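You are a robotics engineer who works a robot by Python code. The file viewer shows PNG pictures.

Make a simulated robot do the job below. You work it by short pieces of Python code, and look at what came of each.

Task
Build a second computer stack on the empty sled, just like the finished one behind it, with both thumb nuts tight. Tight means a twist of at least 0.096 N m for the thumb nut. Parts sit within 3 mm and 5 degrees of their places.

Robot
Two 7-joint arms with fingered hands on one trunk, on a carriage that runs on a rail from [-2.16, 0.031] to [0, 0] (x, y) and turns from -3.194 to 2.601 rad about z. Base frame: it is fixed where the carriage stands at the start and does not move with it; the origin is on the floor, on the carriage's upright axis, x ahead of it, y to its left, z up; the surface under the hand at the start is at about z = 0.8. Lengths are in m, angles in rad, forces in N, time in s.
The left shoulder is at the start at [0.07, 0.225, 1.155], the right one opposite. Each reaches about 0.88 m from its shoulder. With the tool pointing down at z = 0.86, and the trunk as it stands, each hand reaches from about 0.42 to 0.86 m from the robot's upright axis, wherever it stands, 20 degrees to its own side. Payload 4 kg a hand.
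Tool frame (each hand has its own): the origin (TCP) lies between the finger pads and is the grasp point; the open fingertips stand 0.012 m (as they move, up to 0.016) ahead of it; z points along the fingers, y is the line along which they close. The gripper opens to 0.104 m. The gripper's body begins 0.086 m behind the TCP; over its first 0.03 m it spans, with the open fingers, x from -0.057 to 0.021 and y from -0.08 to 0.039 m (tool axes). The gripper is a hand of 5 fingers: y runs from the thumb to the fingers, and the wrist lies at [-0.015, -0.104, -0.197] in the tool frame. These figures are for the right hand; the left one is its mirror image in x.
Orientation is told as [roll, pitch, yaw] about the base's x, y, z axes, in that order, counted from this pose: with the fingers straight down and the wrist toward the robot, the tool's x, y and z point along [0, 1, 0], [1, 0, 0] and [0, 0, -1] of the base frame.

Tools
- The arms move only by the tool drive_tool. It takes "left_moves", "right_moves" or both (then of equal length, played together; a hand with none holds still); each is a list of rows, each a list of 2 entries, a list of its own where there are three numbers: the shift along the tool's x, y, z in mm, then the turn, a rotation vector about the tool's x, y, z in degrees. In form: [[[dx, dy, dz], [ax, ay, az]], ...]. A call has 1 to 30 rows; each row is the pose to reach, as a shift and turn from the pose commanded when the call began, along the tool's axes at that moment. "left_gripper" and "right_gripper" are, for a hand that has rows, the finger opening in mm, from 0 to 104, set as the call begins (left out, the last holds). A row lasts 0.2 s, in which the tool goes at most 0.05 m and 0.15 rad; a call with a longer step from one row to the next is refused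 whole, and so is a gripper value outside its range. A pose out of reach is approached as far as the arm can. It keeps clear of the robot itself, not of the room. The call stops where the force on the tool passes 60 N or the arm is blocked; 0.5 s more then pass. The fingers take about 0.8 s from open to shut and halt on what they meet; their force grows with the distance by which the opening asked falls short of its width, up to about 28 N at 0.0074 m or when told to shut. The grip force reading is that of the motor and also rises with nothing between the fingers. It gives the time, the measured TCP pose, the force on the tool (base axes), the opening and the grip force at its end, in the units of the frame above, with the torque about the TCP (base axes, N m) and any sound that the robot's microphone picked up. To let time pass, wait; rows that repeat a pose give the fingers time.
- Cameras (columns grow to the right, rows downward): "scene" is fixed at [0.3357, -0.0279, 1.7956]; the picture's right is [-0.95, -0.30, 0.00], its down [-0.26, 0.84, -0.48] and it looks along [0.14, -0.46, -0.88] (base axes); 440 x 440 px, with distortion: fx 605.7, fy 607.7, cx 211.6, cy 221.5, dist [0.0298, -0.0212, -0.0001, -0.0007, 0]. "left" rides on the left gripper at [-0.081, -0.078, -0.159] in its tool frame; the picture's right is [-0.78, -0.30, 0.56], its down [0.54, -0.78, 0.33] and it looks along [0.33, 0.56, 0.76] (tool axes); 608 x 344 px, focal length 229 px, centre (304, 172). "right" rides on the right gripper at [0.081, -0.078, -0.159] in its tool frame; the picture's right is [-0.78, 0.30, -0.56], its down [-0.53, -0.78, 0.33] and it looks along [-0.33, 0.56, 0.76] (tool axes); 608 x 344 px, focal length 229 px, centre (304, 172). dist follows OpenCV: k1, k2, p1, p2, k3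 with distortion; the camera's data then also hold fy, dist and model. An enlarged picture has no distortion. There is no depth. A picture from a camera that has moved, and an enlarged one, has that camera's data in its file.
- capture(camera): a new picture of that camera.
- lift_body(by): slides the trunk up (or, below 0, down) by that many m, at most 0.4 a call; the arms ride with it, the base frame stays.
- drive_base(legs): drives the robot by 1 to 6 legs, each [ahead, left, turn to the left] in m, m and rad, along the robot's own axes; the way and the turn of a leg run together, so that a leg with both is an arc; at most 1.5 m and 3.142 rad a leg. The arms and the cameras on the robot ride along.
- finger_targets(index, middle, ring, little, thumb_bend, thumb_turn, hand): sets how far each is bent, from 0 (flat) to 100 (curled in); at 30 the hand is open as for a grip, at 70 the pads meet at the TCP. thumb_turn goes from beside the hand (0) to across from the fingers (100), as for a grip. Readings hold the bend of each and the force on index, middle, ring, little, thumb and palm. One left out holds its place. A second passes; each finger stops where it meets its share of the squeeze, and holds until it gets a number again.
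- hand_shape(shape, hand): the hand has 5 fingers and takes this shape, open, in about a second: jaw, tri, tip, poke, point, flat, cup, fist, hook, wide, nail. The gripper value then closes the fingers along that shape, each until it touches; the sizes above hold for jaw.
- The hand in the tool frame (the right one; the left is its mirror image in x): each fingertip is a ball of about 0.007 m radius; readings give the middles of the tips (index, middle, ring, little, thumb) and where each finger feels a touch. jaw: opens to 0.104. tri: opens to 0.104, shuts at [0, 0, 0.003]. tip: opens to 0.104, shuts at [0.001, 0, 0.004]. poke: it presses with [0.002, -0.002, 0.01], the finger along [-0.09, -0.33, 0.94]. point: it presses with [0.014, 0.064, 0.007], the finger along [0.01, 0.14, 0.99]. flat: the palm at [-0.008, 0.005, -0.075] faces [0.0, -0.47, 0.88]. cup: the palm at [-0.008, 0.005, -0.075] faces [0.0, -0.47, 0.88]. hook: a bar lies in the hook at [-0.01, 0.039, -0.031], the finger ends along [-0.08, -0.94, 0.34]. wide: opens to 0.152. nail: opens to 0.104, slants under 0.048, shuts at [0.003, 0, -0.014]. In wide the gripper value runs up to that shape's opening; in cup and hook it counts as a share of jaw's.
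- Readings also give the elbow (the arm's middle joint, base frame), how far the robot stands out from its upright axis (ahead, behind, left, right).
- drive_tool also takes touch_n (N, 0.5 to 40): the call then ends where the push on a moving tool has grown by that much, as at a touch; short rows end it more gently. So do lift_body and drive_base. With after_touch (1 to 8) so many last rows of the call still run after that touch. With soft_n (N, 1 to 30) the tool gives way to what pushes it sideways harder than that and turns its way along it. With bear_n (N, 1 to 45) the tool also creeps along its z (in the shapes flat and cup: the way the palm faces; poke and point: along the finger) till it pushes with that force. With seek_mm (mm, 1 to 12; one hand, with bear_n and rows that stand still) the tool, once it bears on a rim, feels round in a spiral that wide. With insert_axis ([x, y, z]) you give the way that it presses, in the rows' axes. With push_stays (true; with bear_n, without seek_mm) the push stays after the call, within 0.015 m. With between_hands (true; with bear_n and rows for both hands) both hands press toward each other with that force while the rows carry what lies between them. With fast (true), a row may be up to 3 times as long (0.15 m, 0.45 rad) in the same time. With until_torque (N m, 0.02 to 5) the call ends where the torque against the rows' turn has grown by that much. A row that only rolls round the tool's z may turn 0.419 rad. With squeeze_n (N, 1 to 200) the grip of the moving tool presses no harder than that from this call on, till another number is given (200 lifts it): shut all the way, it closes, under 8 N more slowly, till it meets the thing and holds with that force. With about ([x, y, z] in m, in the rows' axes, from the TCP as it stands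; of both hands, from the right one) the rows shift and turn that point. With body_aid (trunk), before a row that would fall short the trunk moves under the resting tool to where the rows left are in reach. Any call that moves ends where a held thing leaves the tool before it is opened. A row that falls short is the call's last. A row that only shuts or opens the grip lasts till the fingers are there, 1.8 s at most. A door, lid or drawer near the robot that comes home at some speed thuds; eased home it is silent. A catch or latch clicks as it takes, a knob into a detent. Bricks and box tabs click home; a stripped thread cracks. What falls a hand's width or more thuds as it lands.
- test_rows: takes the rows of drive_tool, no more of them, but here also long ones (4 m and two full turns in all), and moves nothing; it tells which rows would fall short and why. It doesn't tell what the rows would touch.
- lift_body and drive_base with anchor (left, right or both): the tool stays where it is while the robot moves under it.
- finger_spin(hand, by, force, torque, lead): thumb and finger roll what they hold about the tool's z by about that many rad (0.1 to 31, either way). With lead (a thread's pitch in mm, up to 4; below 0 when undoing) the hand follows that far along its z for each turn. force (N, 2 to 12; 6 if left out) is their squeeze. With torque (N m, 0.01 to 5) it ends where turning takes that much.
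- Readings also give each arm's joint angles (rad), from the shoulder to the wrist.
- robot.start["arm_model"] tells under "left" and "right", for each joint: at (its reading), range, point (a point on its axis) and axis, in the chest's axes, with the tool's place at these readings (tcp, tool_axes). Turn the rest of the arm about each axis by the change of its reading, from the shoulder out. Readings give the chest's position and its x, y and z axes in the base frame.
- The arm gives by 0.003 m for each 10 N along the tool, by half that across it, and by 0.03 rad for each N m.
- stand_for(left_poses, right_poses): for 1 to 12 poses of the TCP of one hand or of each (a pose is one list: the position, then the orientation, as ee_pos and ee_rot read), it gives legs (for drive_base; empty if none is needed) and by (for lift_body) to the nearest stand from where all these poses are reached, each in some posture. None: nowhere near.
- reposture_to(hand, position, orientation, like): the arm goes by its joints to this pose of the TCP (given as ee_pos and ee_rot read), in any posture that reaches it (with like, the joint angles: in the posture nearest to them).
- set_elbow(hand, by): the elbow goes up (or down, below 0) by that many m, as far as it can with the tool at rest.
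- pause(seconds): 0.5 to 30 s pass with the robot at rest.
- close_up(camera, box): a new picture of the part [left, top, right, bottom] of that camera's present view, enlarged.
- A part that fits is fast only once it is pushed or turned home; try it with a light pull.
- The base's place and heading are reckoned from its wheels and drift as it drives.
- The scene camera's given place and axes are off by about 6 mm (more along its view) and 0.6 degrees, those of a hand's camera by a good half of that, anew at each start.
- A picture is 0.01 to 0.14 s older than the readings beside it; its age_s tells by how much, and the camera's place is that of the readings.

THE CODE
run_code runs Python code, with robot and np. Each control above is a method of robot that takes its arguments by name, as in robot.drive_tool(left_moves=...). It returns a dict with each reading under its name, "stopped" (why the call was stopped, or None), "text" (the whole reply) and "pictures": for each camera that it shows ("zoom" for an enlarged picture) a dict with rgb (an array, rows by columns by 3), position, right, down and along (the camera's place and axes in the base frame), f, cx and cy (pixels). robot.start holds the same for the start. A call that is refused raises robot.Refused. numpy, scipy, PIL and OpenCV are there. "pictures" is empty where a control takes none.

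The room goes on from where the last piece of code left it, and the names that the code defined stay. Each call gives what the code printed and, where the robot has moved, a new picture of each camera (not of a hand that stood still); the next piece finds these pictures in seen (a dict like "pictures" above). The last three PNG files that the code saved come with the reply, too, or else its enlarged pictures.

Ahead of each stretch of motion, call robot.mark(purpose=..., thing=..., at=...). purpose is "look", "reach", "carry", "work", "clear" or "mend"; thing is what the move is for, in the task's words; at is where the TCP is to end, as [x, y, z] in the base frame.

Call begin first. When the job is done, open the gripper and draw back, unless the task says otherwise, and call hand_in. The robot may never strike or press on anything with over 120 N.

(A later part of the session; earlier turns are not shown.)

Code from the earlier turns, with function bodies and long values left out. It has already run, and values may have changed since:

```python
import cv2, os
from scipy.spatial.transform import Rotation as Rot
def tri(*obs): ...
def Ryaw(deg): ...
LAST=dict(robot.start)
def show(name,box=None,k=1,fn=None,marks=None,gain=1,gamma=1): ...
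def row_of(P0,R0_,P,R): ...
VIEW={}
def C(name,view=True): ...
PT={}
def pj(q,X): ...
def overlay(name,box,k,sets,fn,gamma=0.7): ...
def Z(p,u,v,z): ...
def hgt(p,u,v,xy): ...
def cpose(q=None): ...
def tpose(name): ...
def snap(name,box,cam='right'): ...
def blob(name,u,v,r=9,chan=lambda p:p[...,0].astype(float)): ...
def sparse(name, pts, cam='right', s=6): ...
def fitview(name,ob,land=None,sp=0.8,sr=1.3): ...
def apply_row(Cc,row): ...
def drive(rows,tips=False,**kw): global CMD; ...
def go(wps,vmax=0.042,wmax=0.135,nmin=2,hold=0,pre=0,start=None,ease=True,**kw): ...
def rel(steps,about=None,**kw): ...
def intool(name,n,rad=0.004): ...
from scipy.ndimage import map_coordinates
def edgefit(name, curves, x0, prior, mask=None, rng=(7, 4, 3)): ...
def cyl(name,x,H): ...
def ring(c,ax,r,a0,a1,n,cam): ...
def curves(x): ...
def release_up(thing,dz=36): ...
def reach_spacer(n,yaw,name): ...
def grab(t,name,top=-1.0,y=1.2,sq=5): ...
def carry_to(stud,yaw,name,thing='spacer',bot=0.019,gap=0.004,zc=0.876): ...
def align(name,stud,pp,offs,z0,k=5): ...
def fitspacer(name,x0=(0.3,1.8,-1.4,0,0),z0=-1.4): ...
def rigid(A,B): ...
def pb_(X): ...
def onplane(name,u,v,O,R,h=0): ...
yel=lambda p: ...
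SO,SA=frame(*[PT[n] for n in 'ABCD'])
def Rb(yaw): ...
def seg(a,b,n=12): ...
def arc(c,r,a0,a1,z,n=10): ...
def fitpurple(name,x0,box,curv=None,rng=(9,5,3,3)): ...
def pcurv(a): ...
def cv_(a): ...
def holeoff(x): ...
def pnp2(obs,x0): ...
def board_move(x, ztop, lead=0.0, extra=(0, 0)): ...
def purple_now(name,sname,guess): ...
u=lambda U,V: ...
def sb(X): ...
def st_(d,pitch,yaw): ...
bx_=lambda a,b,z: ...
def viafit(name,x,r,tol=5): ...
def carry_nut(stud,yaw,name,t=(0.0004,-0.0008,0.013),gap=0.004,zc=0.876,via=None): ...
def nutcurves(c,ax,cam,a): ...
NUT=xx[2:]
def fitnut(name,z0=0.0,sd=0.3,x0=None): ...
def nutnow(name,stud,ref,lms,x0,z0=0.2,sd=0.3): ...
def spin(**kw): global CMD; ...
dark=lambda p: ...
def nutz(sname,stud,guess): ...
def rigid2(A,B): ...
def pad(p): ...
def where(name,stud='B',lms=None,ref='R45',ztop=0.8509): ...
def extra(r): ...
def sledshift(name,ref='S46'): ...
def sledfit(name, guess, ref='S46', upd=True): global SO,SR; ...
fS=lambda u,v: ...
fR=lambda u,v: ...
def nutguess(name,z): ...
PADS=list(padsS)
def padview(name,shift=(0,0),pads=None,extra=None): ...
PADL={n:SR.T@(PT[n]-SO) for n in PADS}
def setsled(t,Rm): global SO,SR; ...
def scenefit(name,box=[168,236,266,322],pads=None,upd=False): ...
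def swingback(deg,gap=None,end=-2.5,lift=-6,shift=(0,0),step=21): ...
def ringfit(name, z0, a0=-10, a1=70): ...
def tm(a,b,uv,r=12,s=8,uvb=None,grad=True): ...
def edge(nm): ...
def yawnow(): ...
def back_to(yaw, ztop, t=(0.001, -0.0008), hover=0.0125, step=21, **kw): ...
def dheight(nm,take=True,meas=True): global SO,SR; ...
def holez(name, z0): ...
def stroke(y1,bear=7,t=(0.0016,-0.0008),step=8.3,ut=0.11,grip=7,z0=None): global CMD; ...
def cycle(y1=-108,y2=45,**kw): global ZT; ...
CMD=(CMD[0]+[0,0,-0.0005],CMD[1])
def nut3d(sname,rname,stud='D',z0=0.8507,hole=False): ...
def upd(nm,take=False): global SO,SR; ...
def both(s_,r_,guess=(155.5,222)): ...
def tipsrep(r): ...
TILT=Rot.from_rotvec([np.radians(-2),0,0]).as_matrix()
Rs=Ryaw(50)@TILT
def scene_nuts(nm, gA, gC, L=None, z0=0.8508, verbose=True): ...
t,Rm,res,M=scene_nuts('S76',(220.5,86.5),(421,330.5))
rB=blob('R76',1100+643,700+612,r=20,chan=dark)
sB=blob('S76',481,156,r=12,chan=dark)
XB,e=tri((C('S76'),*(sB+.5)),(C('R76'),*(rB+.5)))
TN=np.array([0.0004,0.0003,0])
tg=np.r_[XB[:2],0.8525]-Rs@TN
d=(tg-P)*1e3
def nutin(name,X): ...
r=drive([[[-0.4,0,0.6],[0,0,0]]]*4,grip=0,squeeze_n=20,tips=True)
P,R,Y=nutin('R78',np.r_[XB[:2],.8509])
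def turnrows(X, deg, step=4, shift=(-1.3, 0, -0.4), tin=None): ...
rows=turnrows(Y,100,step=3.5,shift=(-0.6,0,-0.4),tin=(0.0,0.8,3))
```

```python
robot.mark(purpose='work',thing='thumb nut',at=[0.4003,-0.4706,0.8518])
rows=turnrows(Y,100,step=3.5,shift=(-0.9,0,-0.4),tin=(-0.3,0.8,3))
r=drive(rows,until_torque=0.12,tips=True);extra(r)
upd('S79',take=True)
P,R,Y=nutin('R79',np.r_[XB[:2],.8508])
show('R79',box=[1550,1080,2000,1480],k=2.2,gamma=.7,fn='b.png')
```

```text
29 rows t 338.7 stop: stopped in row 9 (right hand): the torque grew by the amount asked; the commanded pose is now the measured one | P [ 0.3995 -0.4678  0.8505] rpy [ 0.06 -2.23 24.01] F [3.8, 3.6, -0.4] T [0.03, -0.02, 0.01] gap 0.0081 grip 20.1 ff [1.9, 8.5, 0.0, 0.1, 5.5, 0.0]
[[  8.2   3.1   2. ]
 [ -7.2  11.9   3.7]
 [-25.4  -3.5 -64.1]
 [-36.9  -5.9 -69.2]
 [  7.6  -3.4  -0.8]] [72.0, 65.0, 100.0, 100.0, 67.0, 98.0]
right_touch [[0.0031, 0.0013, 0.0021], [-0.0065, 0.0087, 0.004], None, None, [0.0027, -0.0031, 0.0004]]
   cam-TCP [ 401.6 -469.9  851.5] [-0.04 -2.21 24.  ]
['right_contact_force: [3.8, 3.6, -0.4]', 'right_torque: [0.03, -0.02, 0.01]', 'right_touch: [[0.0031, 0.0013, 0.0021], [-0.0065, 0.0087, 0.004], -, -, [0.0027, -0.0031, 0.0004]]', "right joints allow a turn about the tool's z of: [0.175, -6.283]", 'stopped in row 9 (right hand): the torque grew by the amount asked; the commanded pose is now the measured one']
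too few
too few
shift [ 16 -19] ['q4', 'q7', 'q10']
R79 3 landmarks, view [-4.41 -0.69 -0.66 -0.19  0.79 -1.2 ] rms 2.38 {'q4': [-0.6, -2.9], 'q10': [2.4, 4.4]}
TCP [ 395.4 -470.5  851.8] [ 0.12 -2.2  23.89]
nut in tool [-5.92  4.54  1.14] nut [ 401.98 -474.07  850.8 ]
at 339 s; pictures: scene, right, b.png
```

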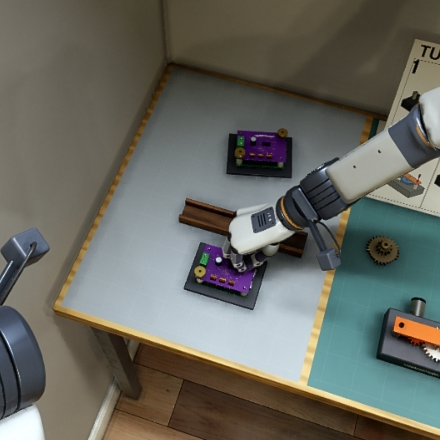

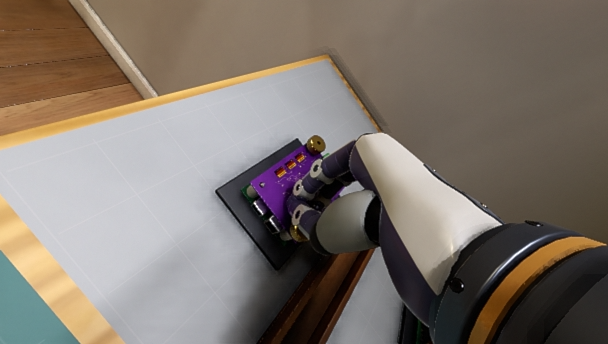

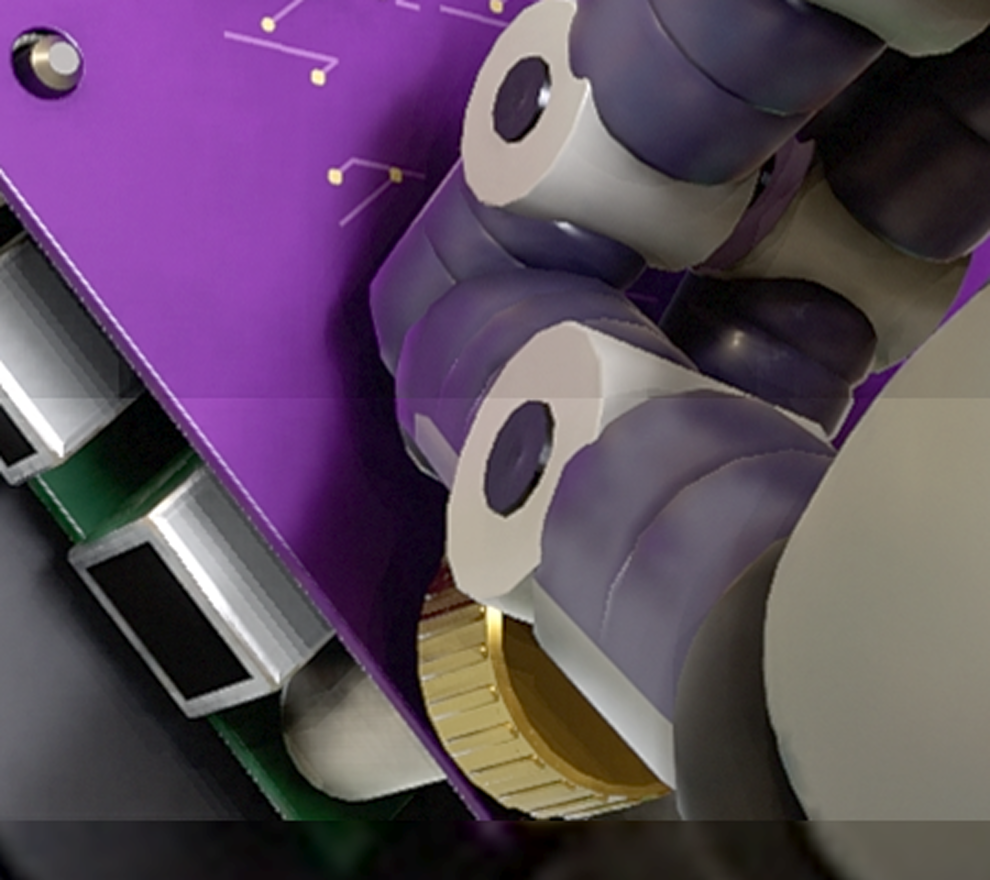

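```python
snap('S80',[176,232,274,318],'scene');show('S80',k=2,fn='a.png')
sparse('R80',[cpose()[0],PT['q1'],PT['q3'],PT['q6'],PT['C'],PT['D'],PT['e3'],np.array([0.39,-0.48,0.85]),np.array([0.39,-0.52,0.82])])
show('R80',box=[1200,750,2300,1800],k=1,gamma=.7,fn='b.png')
```

```text
at 339 s; pictures: a.png, b.png
```

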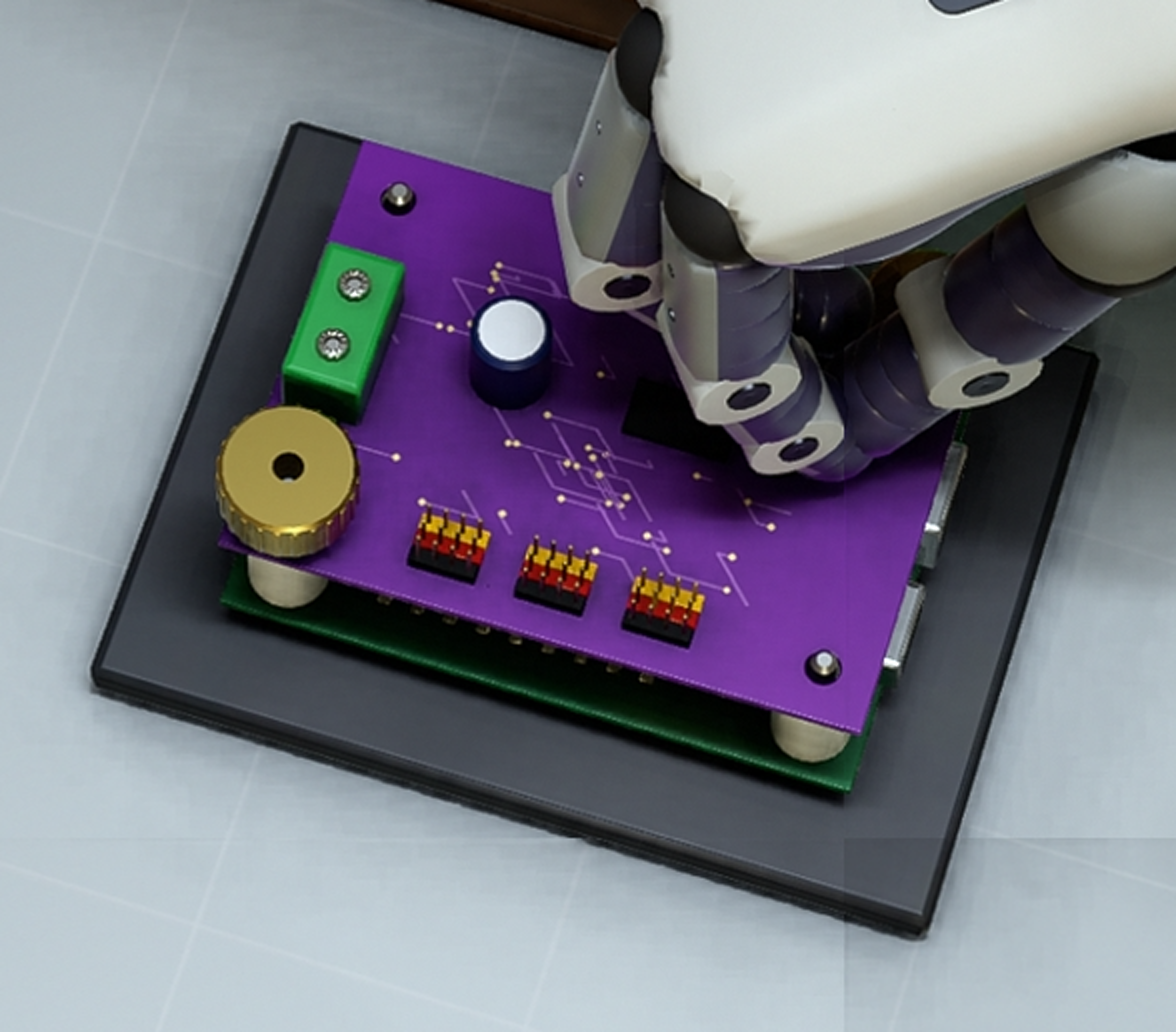

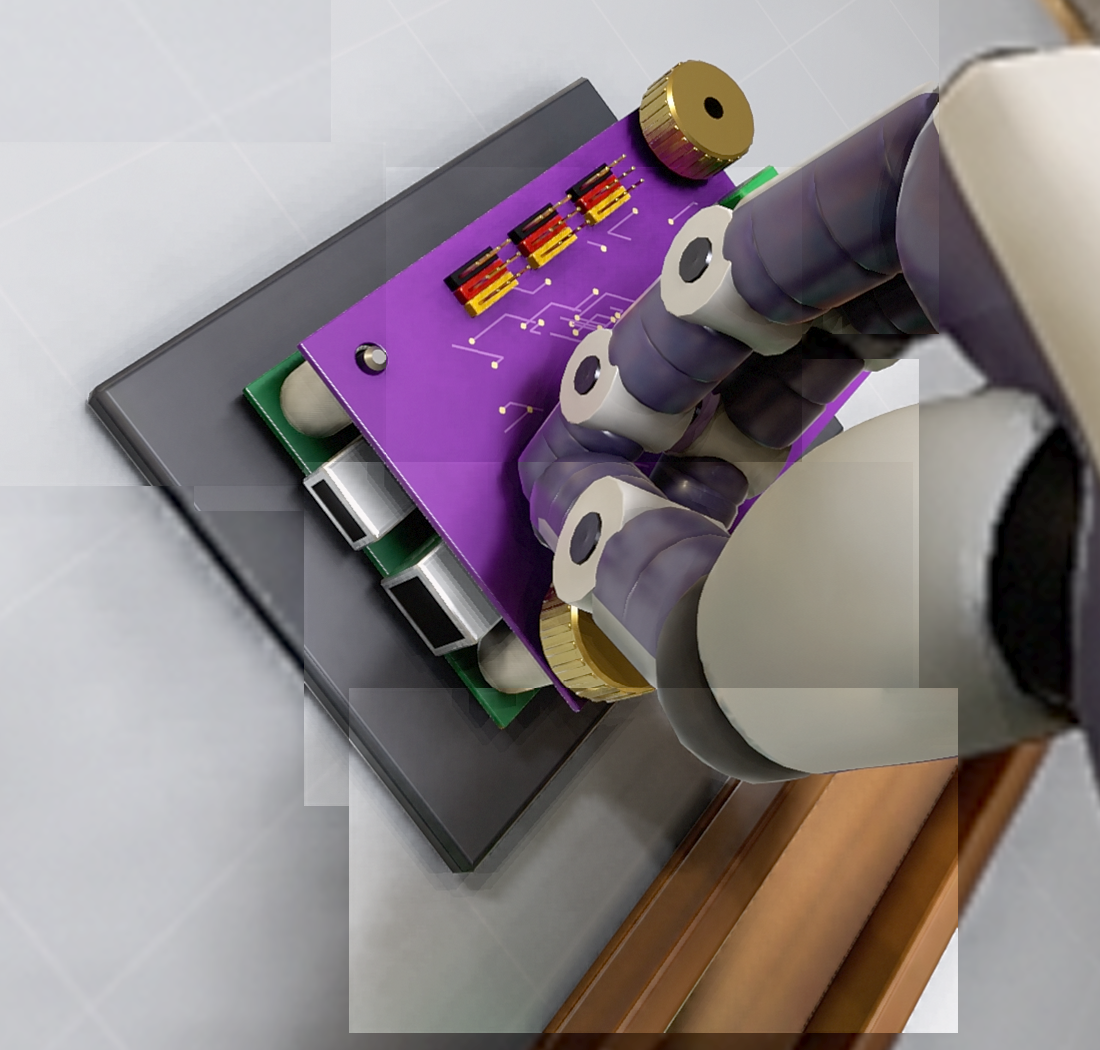

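```python
def relocate(nm,gA,gC):
    t,Rm,res,M=scene_nuts(nm,gA,gC);setsled(t,Rm)
    q=C(nm);im=q['rgb'][...,1].astype(np.float32);dog=cv2.GaussianBlur(im,(0,0),1.2)-cv2.GaussianBlur(im,(0,0),3.5);cur={}
    for n in PADS:
        p=pj(q,Rm@PADL[n]+t)[0];g=np.round(p).astype(int);w=dog[g[1]-6:g[1]+7,g[0]-6:g[0]+7];jj,ii=np.unravel_index(np.argmax(w),w.shape)
        if w.max()>10 and 0<ii<12 and 0<jj<12:
            b_=blob(nm,g[0]-6+ii,g[1]-6+jj,r=4,chan=pad)
            if b_ is not None: cur[n]=Z(nm,*b_,0.8374)
    for it in range(2):
        A_=np.array([PADL[n] for n in cur]);B_=np.array([cur[n] for n in cur]);tb,Rb_=rigid2(A_,B_)
        e=np.linalg.norm((A_@Rb_.T+tb-B_)[:,:2],axis=1);cur={n:cur[n] for n,x in zip(cur,e) if x<0.0006}
    for n in PADS: PT[n]=Rb_@PADL[n]+tb
relocate('S80',(200,97),(412,330))
P,R=padview('R80')
print('B in tool',R.T@(np.r_[PT['B'][:2],.8508]-P)*1e3)
rD=blob('R80',1200+713,750+107,r=18,chan=dark);sD=blob('S80',144,232,r=12,chan=dark)
print(tri((C('S80'),*(sD+.5)),(C('R80'),*(rD+.5))),hgt('R80',*rD,PT['D']))
print('rail',[Z('S51',a/2,b/2,.8005).round(4) for a,b in [(720,2),(1128,115)]],PT['e1'],SR@[-.065,-.047,0]+SO)
print(robot.start['arm_model']['right']['range'],LAST['right_joint angles'])
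```

```text
rot -0.31 res [[-0.0, 0.0], [0.0, -0.0]]
edgefit 34 pts median err 0.76
edgefit 60 pts median err 0.20
S80 {'B': np.float64(851.19), 'D': np.float64(851.57)}
sled centre [ 434.4 -455.2    0. ] angle -0.31 moved 22.763034012586367 {'B': [394.3, -480.9, 845.2], 'D': [474.5, -429.4, 845.2]}
rot -0.8 res [[-0.06, -0.16], [-0.05, 0.05], [-0.08, 0.04], [-0.12, 0.15], [0.04, 0.21], [0.06, 0.13], [-0.37, 0.1], [-0.39, -0.0], [-0.08, -0.07], [-0.02, -0.04], [0.97, -0.24], [0.1, -0.17]]
rot -0.39 res [[-0.03, -0.01], [-0.01, 0.12], [-0.05, -0.0], [-0.09, -0.03], [0.1, 0.04], [0.17, -0.07], [-0.23, -0.01], [-0.17, 0.01], [0.09, -0.02], [0.06, -0.03], [0.17, 0.01]]
shift [-1 -2] ['q1', 'q2', 'q3', 'q4', 'q5', 'q6', 'q10', 'q12']
R80 8 landmarks, view [ 0.74 -0.42 -0.62 -0.26  0.42  0.43] rms 0.64 {}
TCP [ 400.7 -470.1  851.9] [ 0.11 -2.22 23.98]
B in tool [ -7.3071 -10.2767   0.6468]
(array([ 0.4746, -0.4298,  0.851 ]), [0.08, 0.08]) (np.float64(851.1), np.float64(0.3))
rail [array([ 0.4457, -0.5318,  0.8005]), array([ 0.3807, -0.532 ,  0.8005])] [ 0.4976 -0.5018  0.8078] [ 0.3691 -0.5018  0.    ]
[[-1.15192, 2.96706], [-0.40143, 2.56563], [-2.56563, 2.56563], [0.03491, 2.51327], [-2.86234, 2.86234], [-2.00713, 2.00713], [-3.00197, 3.00197]] [-0.372, 2.208, -0.648, 1.97, 1.07, 0.335, 0.641]
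at 339 s; pictures: 1357_zoom.png, 1358_zoom.png, 1359_zoom.png
```

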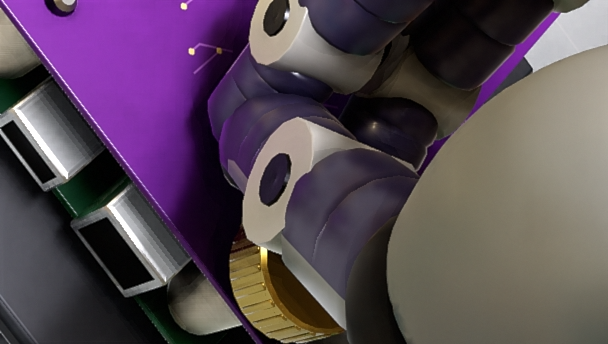

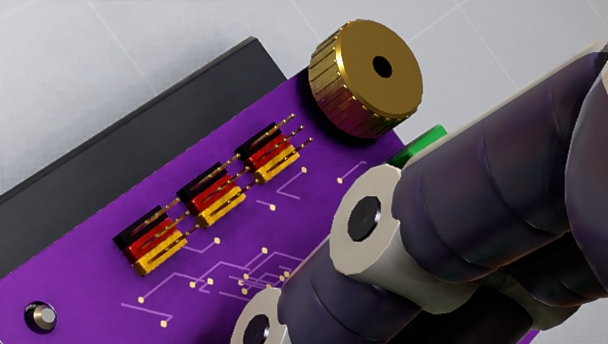

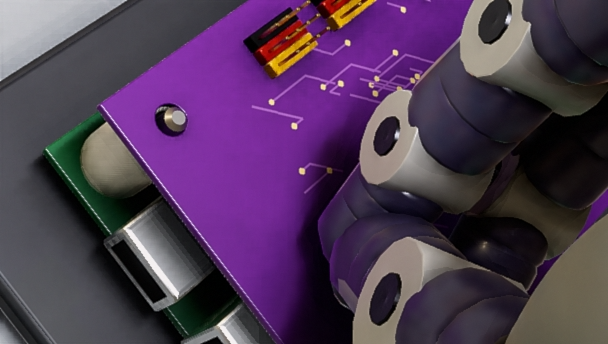

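```python
robot.mark(purpose='mend',thing='thumb nut',at=[0.3945,-0.481,0.866])
r=rel([(1.0,1.6,1.5),(1.2,2.0,8),(1.0,1.5,16)],tips=True)
TN=np.array([0.0003,0.0006,0])
def over(stud,yaw,z,tn=None):
    Rs=Ryaw(yaw)@TILT;tn=TN if tn is None else np.array(tn)
    return np.r_[PT[stud][:2],z-0.011]-Rs@np.r_[tn[:2],0.011],Rs
tg,Rs=over('B',65,0.8665)
r=go([(tg,Rs)],grip=9,squeeze_n=200,hold=1,tips=True)
print(r['right_joint angles'])
snap('S81',[176,232,274,318],'scene');show('S81',k=2,fn='a.png')
P,R=padview('R81');print('B in tool',R.T@(np.r_[PT['B'][:2],.8508]-P)*1e3)
show('R81',box=[1550,1080,2000,1480],k=2.2,gamma=.7,fn='b.png',marks=pj(C('R81'),np.r_[PT['B'][:2],.8508]))
```

```text
3 rows t 340.3 stop: stopped in row 3 (right hand): the held thing left the tool; the commanded pose is now the measured one | P [ 0.4017 -0.4675  0.8567] rpy [ 0.17 -2.12 23.84] F [1.0, 2.2, 3.5] T [-0.03, 0.01, 0.0] gap 0.0002 grip 18.5 ff [0.0, 0.1, 0.1, 0.0, 0.0, 0.0]
[[  7.8   5.    3.6]
 [-11.2   0.5   0.3]
 [-24.5  -5.  -63.6]
 [-36.9  -5.9 -69.2]
 [  2.4   1.8  -0.8]] [70.0, 73.0, 100.0, 100.0, 74.0, 100.0]
   cam-TCP [ 401.4 -468.7  858.3] [ 0.03 -2.24 24.01]
8 rows t 342.2 stop: None | P [ 0.3917 -0.483   0.8645] rpy [ 0.29 -1.78 64.97] F [-0.3, 0.4, 0.2] T [0.0, 0.02, -0.01] gap 0.0089 grip 0.0 ff [0.1, 0.0, 0.0, 0.1, 0.0, 0.0]
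[[  8.9  11.5   4.2]
 [ -9.   11.1   4.6]
 [-25.1  -7.5 -54.9]
 [-36.4  -7.9 -61.5]
 [ -0.1 -12.8   3.6]] [66.0, 67.0, 95.0, 96.0, 66.0, 100.0]
   err [-1.8 -2.3 -1.4] [-0.15  0.1  -0.23]   cam-TCP [ 392.5 -484.4  865.1] [ 0.03 -1.82 64.77]
[-0.67, 2.358, -0.571, 1.662, 0.59, 0.93, 0.646]
shift [-6 -8] ['q11']
R81 1 landmarks, view [ 0.55 -1.64  0.13 -0.48 -0.31 -0.48] rms 0.11 {}
TCP [ 393.1 -486.2  865.3] [ 0.   -1.8  64.75]
B in tool [ 1.1694  4.805  14.6217]
at 342 s; pictures: scene, right, a.png, b.png
```

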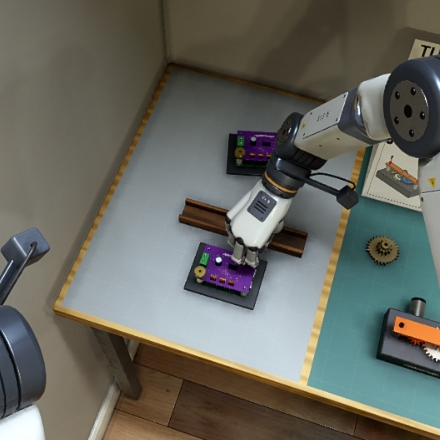

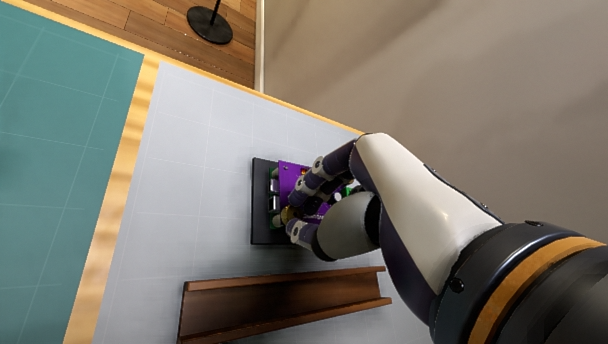

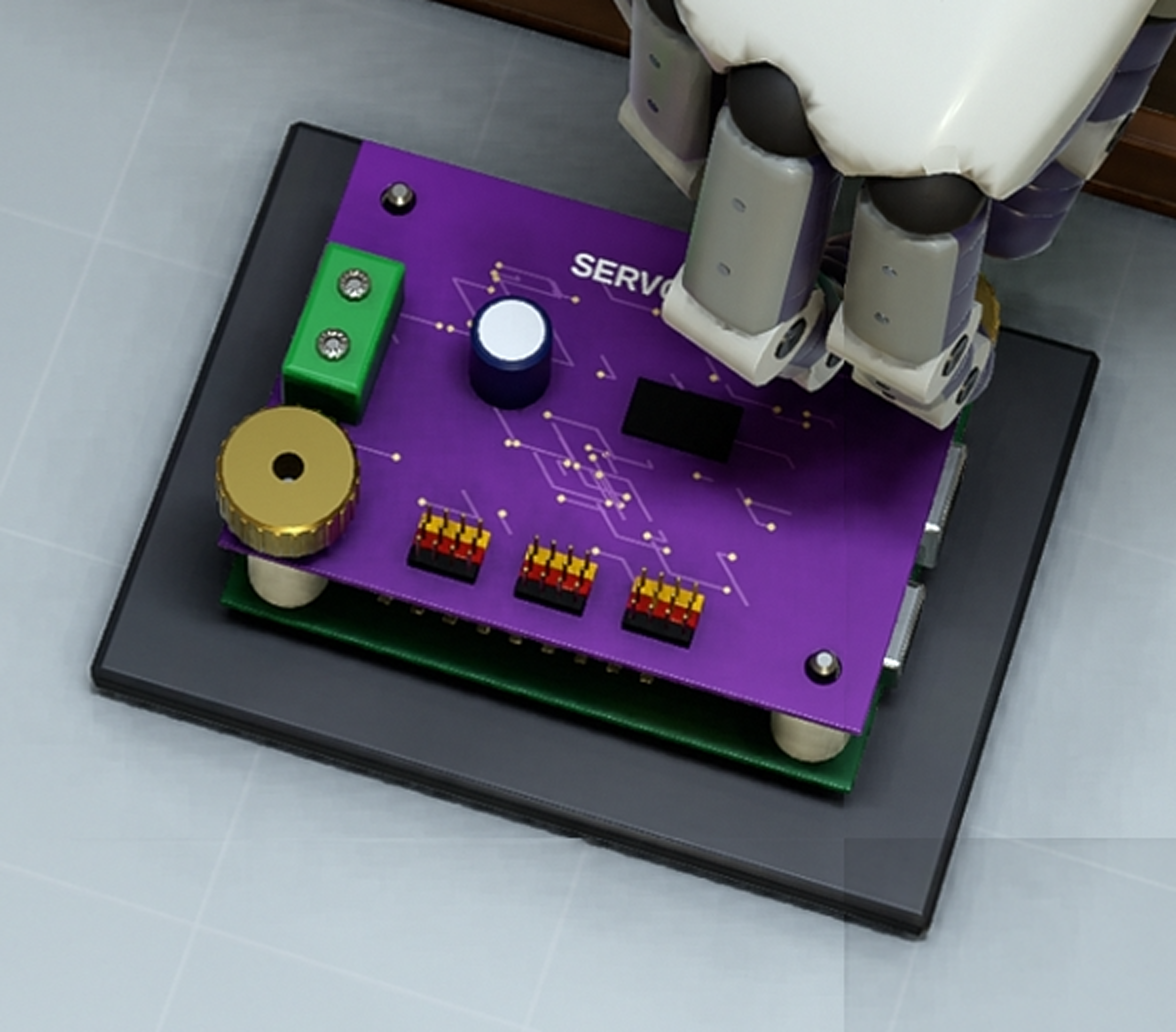

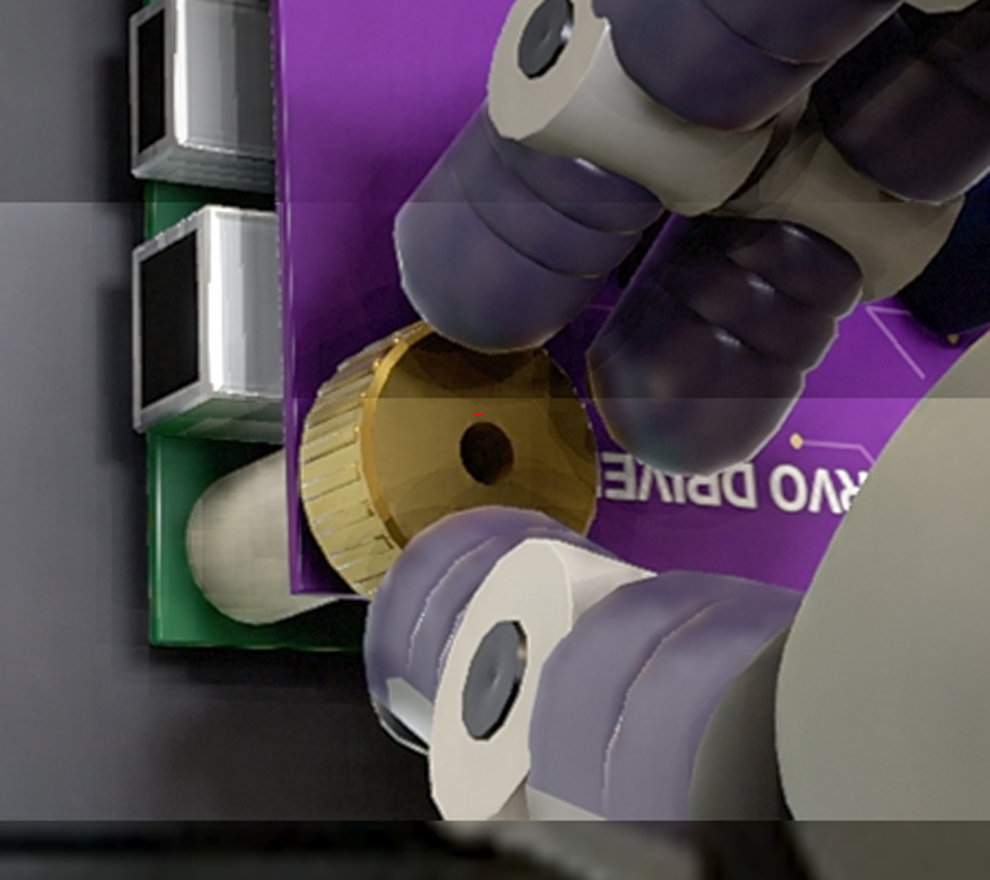

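```python
VIEW.pop('R81',None)
def holein(name,guess,z):
    uv=blob(name,*guess,r=22,chan=dark);P,R=tpose(name);X=Z(name,*uv,z);t=R.T@(X-P)*1e3
    print(name,uv.round(1),'nut in tool',t.round(2),'nut',(X*1e3).round(1),'TCP',(P*1e3).round(1));return t
t=holein('R81',(1550+486/2.2,1080+453/2.2),0.8508)
x,c,ax=fitnut('R81',z0=t[2],sd=0.8,x0=[t[0],t[1],t[2],0,0]) if False else (0,0,0)
print(PT['B'],CMD[0])
```

```text
R81 [1778.3 1292.2] nut in tool [-2.08  2.2  14.39] nut [ 395.5 -482.9  850.8] TCP [ 392.5 -484.4  865.1]
[ 0.3943 -0.4809  0.8452] [ 0.3938 -0.4824  0.8662]
at 342 s; pictures: none, as the robot has not moved
```

```python
robot.mark(purpose='work',thing='thumb nut',at=[0.3945,-0.4815,0.859])
r=drive([[[-1.1,0.5,0],[0,0,0]]]*2)
sparse('R82',[cpose()[0]]);t=holein('R82',(1778,1295),0.8508)
if np.hypot(t[0]-0.3,t[1]-0.9)<1.8:
    r=drive([[[0,0,0],[0,0,0]]]*7,bear_n=14,push_stays=True,tips=True);extra(r)
    sparse('R83',[cpose()[0]]);show('R83',box=[1550,1080,2000,1480],k=2.2,gamma=.7,fn='b.png')
```

```text
2 rows t 342.8 stop: None | P [ 0.3936 -0.4821  0.8658] rpy [ 0.17 -1.72 64.8 ] F [-0.8, 0.3, -0.1] T [-0.02, 0.0, 0.01] gap 0.0089 grip 0.0 ff [0.1, 0.0, 0.0, 0.0, 0.0, 0.0]
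   err [-1.2 -1.5 -0.4] [-0.07  0.12 -0.17]   cam-TCP [ 393.6 -484.4  865.6] [ 0.08 -1.85 64.78]
R82 [1783.1 1290.4] nut in tool [-3.01  3.11 14.89] nut [ 397.8 -482.5  850.8] TCP [ 393.6 -484.4  865.6]
at 343 s; pictures: scene, 1378_zoom.png
```

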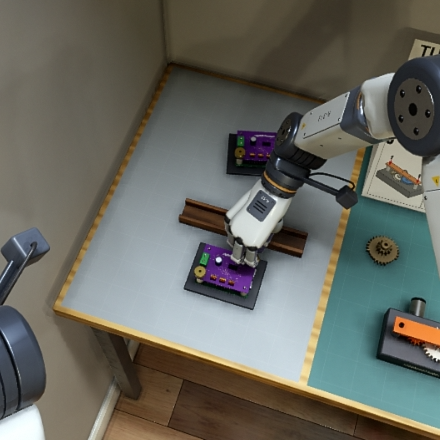

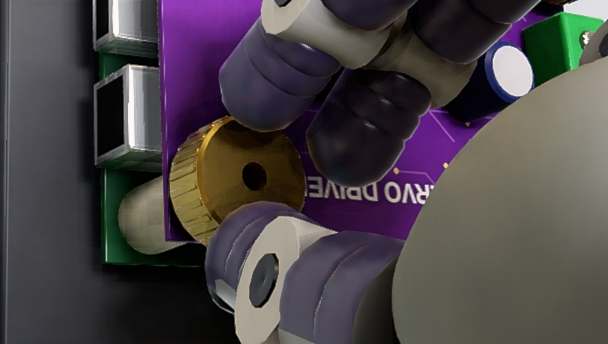

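```python
def nutedge(name,stud,z,t0=None,a=(-20,70),show_=True):
    P,R=tpose(name);q=C(name);cam=q['position'];ax=np.array([0,0,-1.])
    c0=np.r_[PT[stud][:2],z] if t0 is None else P+R@np.array(t0)*1e-3
    c0[2]=z
    # coarse search on the hole's darkness, then edges
    im=cv2.GaussianBlur(q['rgb'][...,0].astype(np.float32),(0,0),1);best=None
    for dx in np.arange(-4,4.1,.25):
        for dy in np.arange(-4,4.1,.25):
            c=c0+[dx*1e-3,dy*1e-3,0];i_=pj(q,ring(c,ax,.0017,0,330,12,cam));o_=pj(q,ring(c,ax,.0028,0,330,12,cam))
            s=np.median(map_coordinates(im,o_[:,::-1].T,order=1)-map_coordinates(im,i_[:,::-1].T,order=1))-map_coordinates(im,i_[:,::-1].T,order=1).max()*.5
            if best is None or s>best[0]: best=(s,c)
    c0=best[1]
    def curves(x):
        c=c0+np.r_[x,0]*1e-3;return [ring(c+ax*NUT[3]*1e-3,ax,NUT[2]*1e-3,*a,22,cam),ring(c,ax,NUT[0]*1e-3,0,340,18,cam)]
    x,E=edgefit(name,curves,np.zeros(2),lambda x:x/3,rng=(5,4,3))
    X=c0+np.r_[x,0]*1e-3;t=R.T@(X-P)*1e3
    if show_: overlay(name,[1620,1130,1960,1420],3,[np.vstack([pj(q,cc) for cc in curves(x)]),E],'o0.png',gamma=.6)
    print(name,'nut in tool',t.round(2),'nut',(X*1e3).round(1),'TCP',(P*1e3).round(1));return t
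nutedge('R81','B',0.8508);t=nutedge('R82','B',0.8508)
```

```text
edgefit 40 pts median err 0.02
R81 nut in tool [-0.47  2.54 14.4 ] nut [ 394.2 -481.9  850.8] TCP [ 392.5 -484.4  865.1]
edgefit 40 pts median err 0.00
R82 nut in tool [ 0.33  2.34 14.87] nut [ 394.5 -481.7  850.8] TCP [ 393.6 -484.4  865.6]
at 343 s; pictures: o0.png
```

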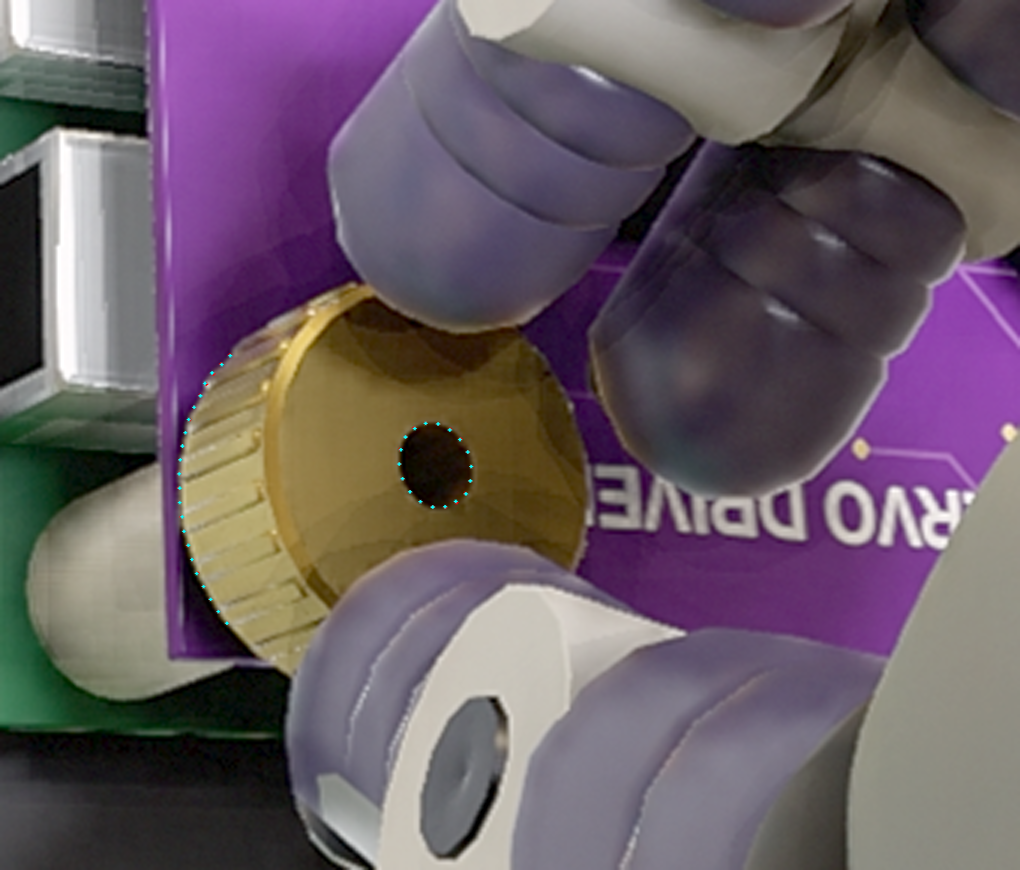

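```python
r=drive([[[0,0.7,0],[0,0,0]]]*8,bear_n=14,push_stays=True,tips=True);extra(r)
sparse('R83',[cpose()[0]]);t=nutedge('R83','B',0.8508)
```

```text
8 rows t 345.0 stop: None | P [ 0.395  -0.4795  0.8601] rpy [-0.29 -2.18 64.97] F [-1.6, -0.1, 16.0] T [0.05, -0.05, 0.01] gap 0.0084 grip 0.2 ff [0.1, 14.9, 0.0, 0.0, 0.6, 0.0]
[[  8.9  11.5   4.2]
 [ -9.5   9.4   3.1]
 [-25.1  -7.5 -54.9]
 [-36.4  -7.9 -61.5]
 [ -0.1 -12.8   3.6]] [66.0, 69.0, 95.0, 96.0, 67.0, 100.0]
right_touch [None, [-0.0052, 0.0058, 0.0097], None, None, [-0.0004, -0.0095, 0.0097]]
   cam-TCP [ 394.5 -482.6  860.5] [-0.4  -2.2  64.95]
['right_contact_force: [-1.6, -0.1, 16.0]', 'right_mean force: [-1.28, 1.07, 12.56]', 'right_still pressing with: 14', 'right_torque: [0.05, -0.05, 0.01]', 'right_touch: [-, [-0.0052, 0.0058, 0.0097], -, -, [-0.0004, -0.0095, 0.0097]]', "right joints allow a turn about the tool's z of: [0.873, -6.283]"]
edgefit 40 pts median err 0.19
R83 nut in tool [ 0.91 -0.79  9.65] nut [ 393.5 -482.7  850.8] TCP [ 394.5 -482.6  860.5]
at 345 s; pictures: scene, right, o0.png
```

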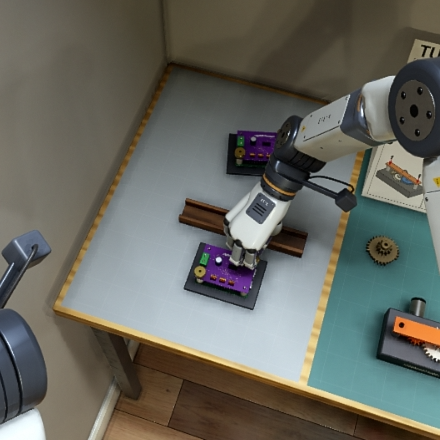

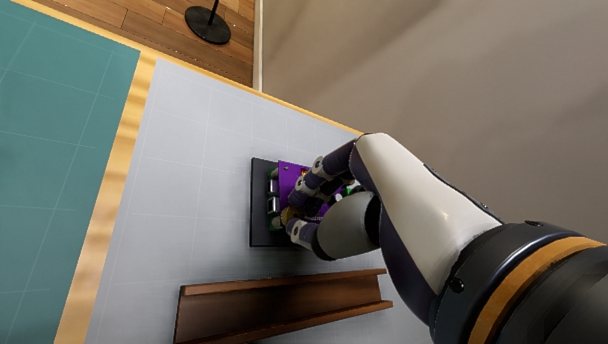

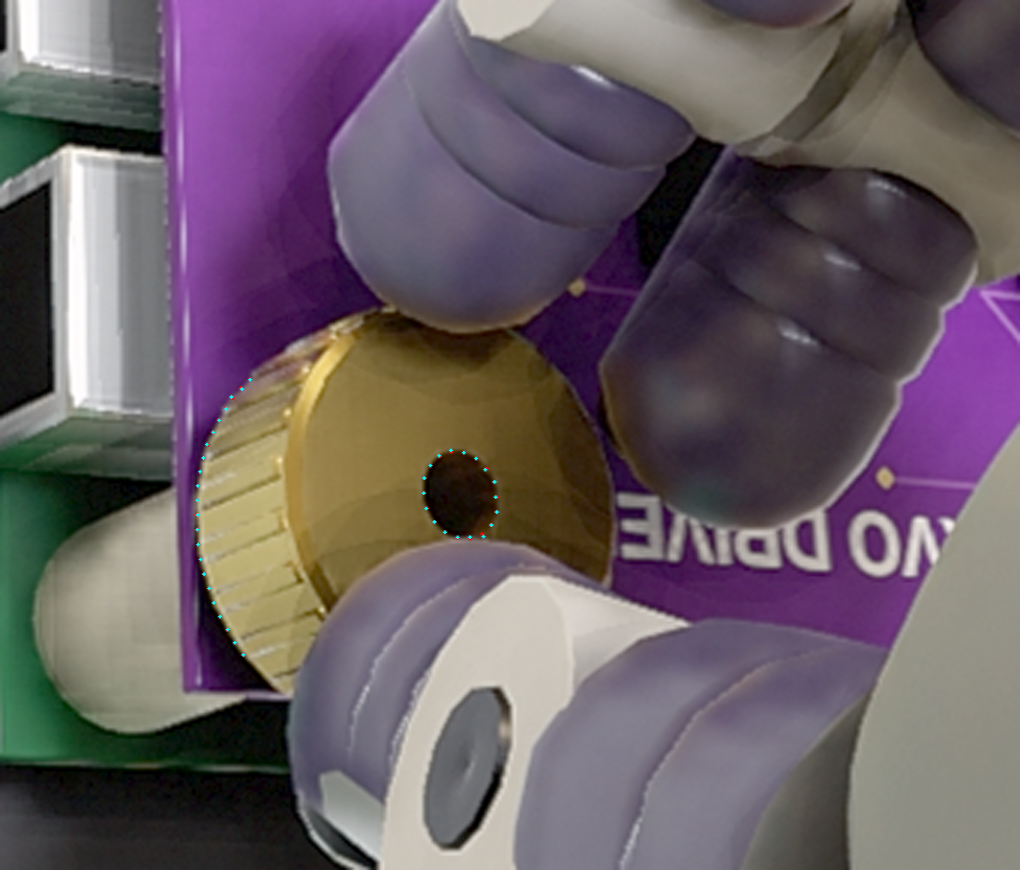

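```python
r=drive([[[0,-0.3,-2.0],[0,0,0]],[[0.2,-0.7,-1.0],[0,0,0]],[[0.2,-0.7,-0.6],[0,0,0]]],grip=19,tips=True);extra(r)
sparse('R84',[cpose()[0]]);t=nutedge('R84','B',0.8508)
snap('S84',[176,232,274,318],'scene');print([tm('S81','S84',uv)[0] for uv in [(200,97),(412,330),(144,232)]])
```

```text
3 rows t 346.1 stop: None | P [ 0.3935 -0.4831  0.8598] rpy [-0.4  -2.12 64.86] F [-4.4, -5.9, 15.2] T [0.04, -0.06, -0.02] gap 0.0189 grip 0.0 ff [0.0, 15.2, 0.1, 0.0, 0.1, 0.1]
[[  9.2  16.4   4. ]
 [ -8.4  13.1   1.7]
 [-25.1  -7.5 -54.9]
 [-36.4  -7.9 -61.5]
 [  0.2 -18.6   3.3]] [62.0, 67.0, 95.0, 96.0, 63.0, 100.0]
right_touch [None, [-0.0058, 0.0097, 0.0086], None, None, None]
   err [-0.7 -1.6 -0.6] [-0.12  0.03 -0.09]   cam-TCP [ 393.4 -484.1  860.5] [-0.41 -2.09 64.86]
['right_contact_force: [-4.4, -5.9, 15.2]', 'right_torque: [0.04, -0.06, -0.02]', 'right_touch: [-, [-0.0058, 0.0097, 0.0086], -, -, -]', "right joints allow a turn about the tool's z of: [0.873, -6.283]"]
edgefit 40 pts median err 0.02
R84 nut in tool [0.59 3.23 9.85] nut [ 394.5 -480.6  850.8] TCP [ 393.4 -484.1  860.5]
[array([-0.0441, -0.0235]), array([-0.0364, -0.1268]), array([-0.0502, -0.0062])]
at 346 s; pictures: scene, right, o0.png
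```

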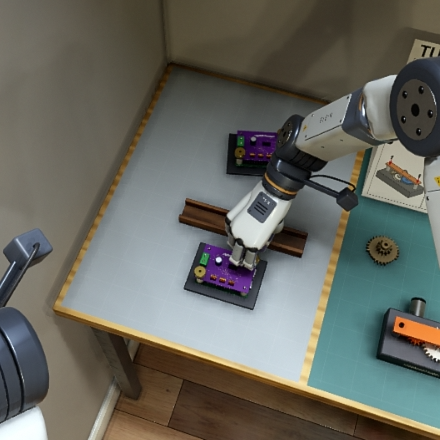

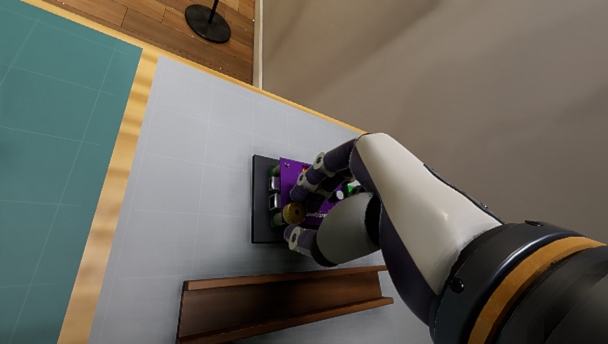

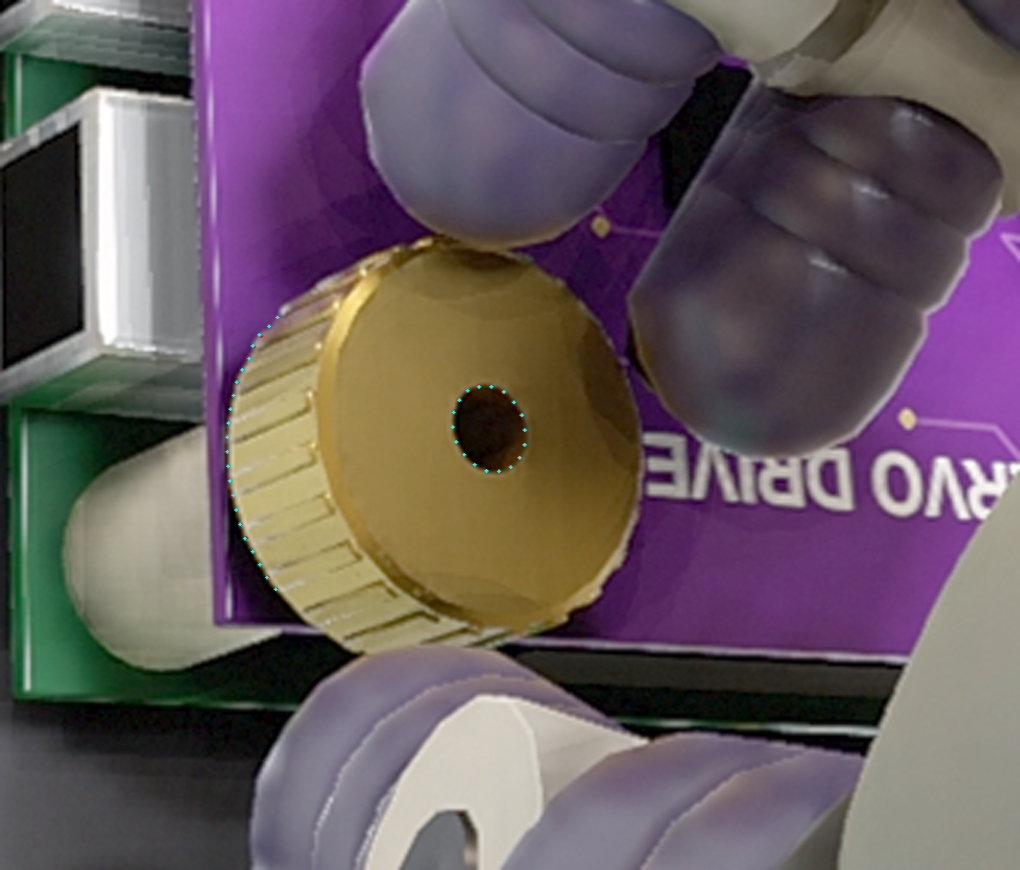

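```python
r=drive([[[0,0,-5],[0,0,0]],[[0,0,-6.5],[0,0,0]],[[0,0,-3],[0,0,0]],[[0,0,-0.5],[0,0,0]]],grip=23,touch_n=6,tips=True);extra(r)
sparse('R85',[cpose()[0]]);t=nutedge('R85','B',0.8508)
```

```text
4 rows t 347.5 stop: None | P [ 0.3945 -0.4814  0.8557] rpy [-0.06 -1.89 64.8 ] F [-0.1, -0.2, 0.4] T [0.03, 0.0, 0.01] gap 0.0225 grip 0.0 ff [0.0, 0.1, 0.1, 0.1, 0.0, 0.0]
[[  8.9  18.4   3.6]
 [ -8.9  18.7   3.4]
 [-25.1  -7.5 -54.9]
 [-36.4  -7.9 -61.5]
 [ -0.1 -18.9   3.2]] [61.0, 61.0, 95.0, 96.0, 61.0, 100.0]
   err [ 0.  -0.6 -6.3] [-0.07  0.42 -0.06]   cam-TCP [ 393.8 -483.9  854.7] [-0.05 -1.94 64.86]
['right_contact_force: [-0.1, -0.2, 0.4]', 'right_torque: [0.03, 0.0, 0.01]', "right joints allow a turn about the tool's z of: [0.873, -6.283]"]
edgefit 40 pts median err 0.23
R85 nut in tool [2.19 0.94 3.93] nut [ 392.2 -482.   850.8] TCP [ 393.8 -483.9  854.7]
at 347 s; pictures: scene, right, o0.png
```

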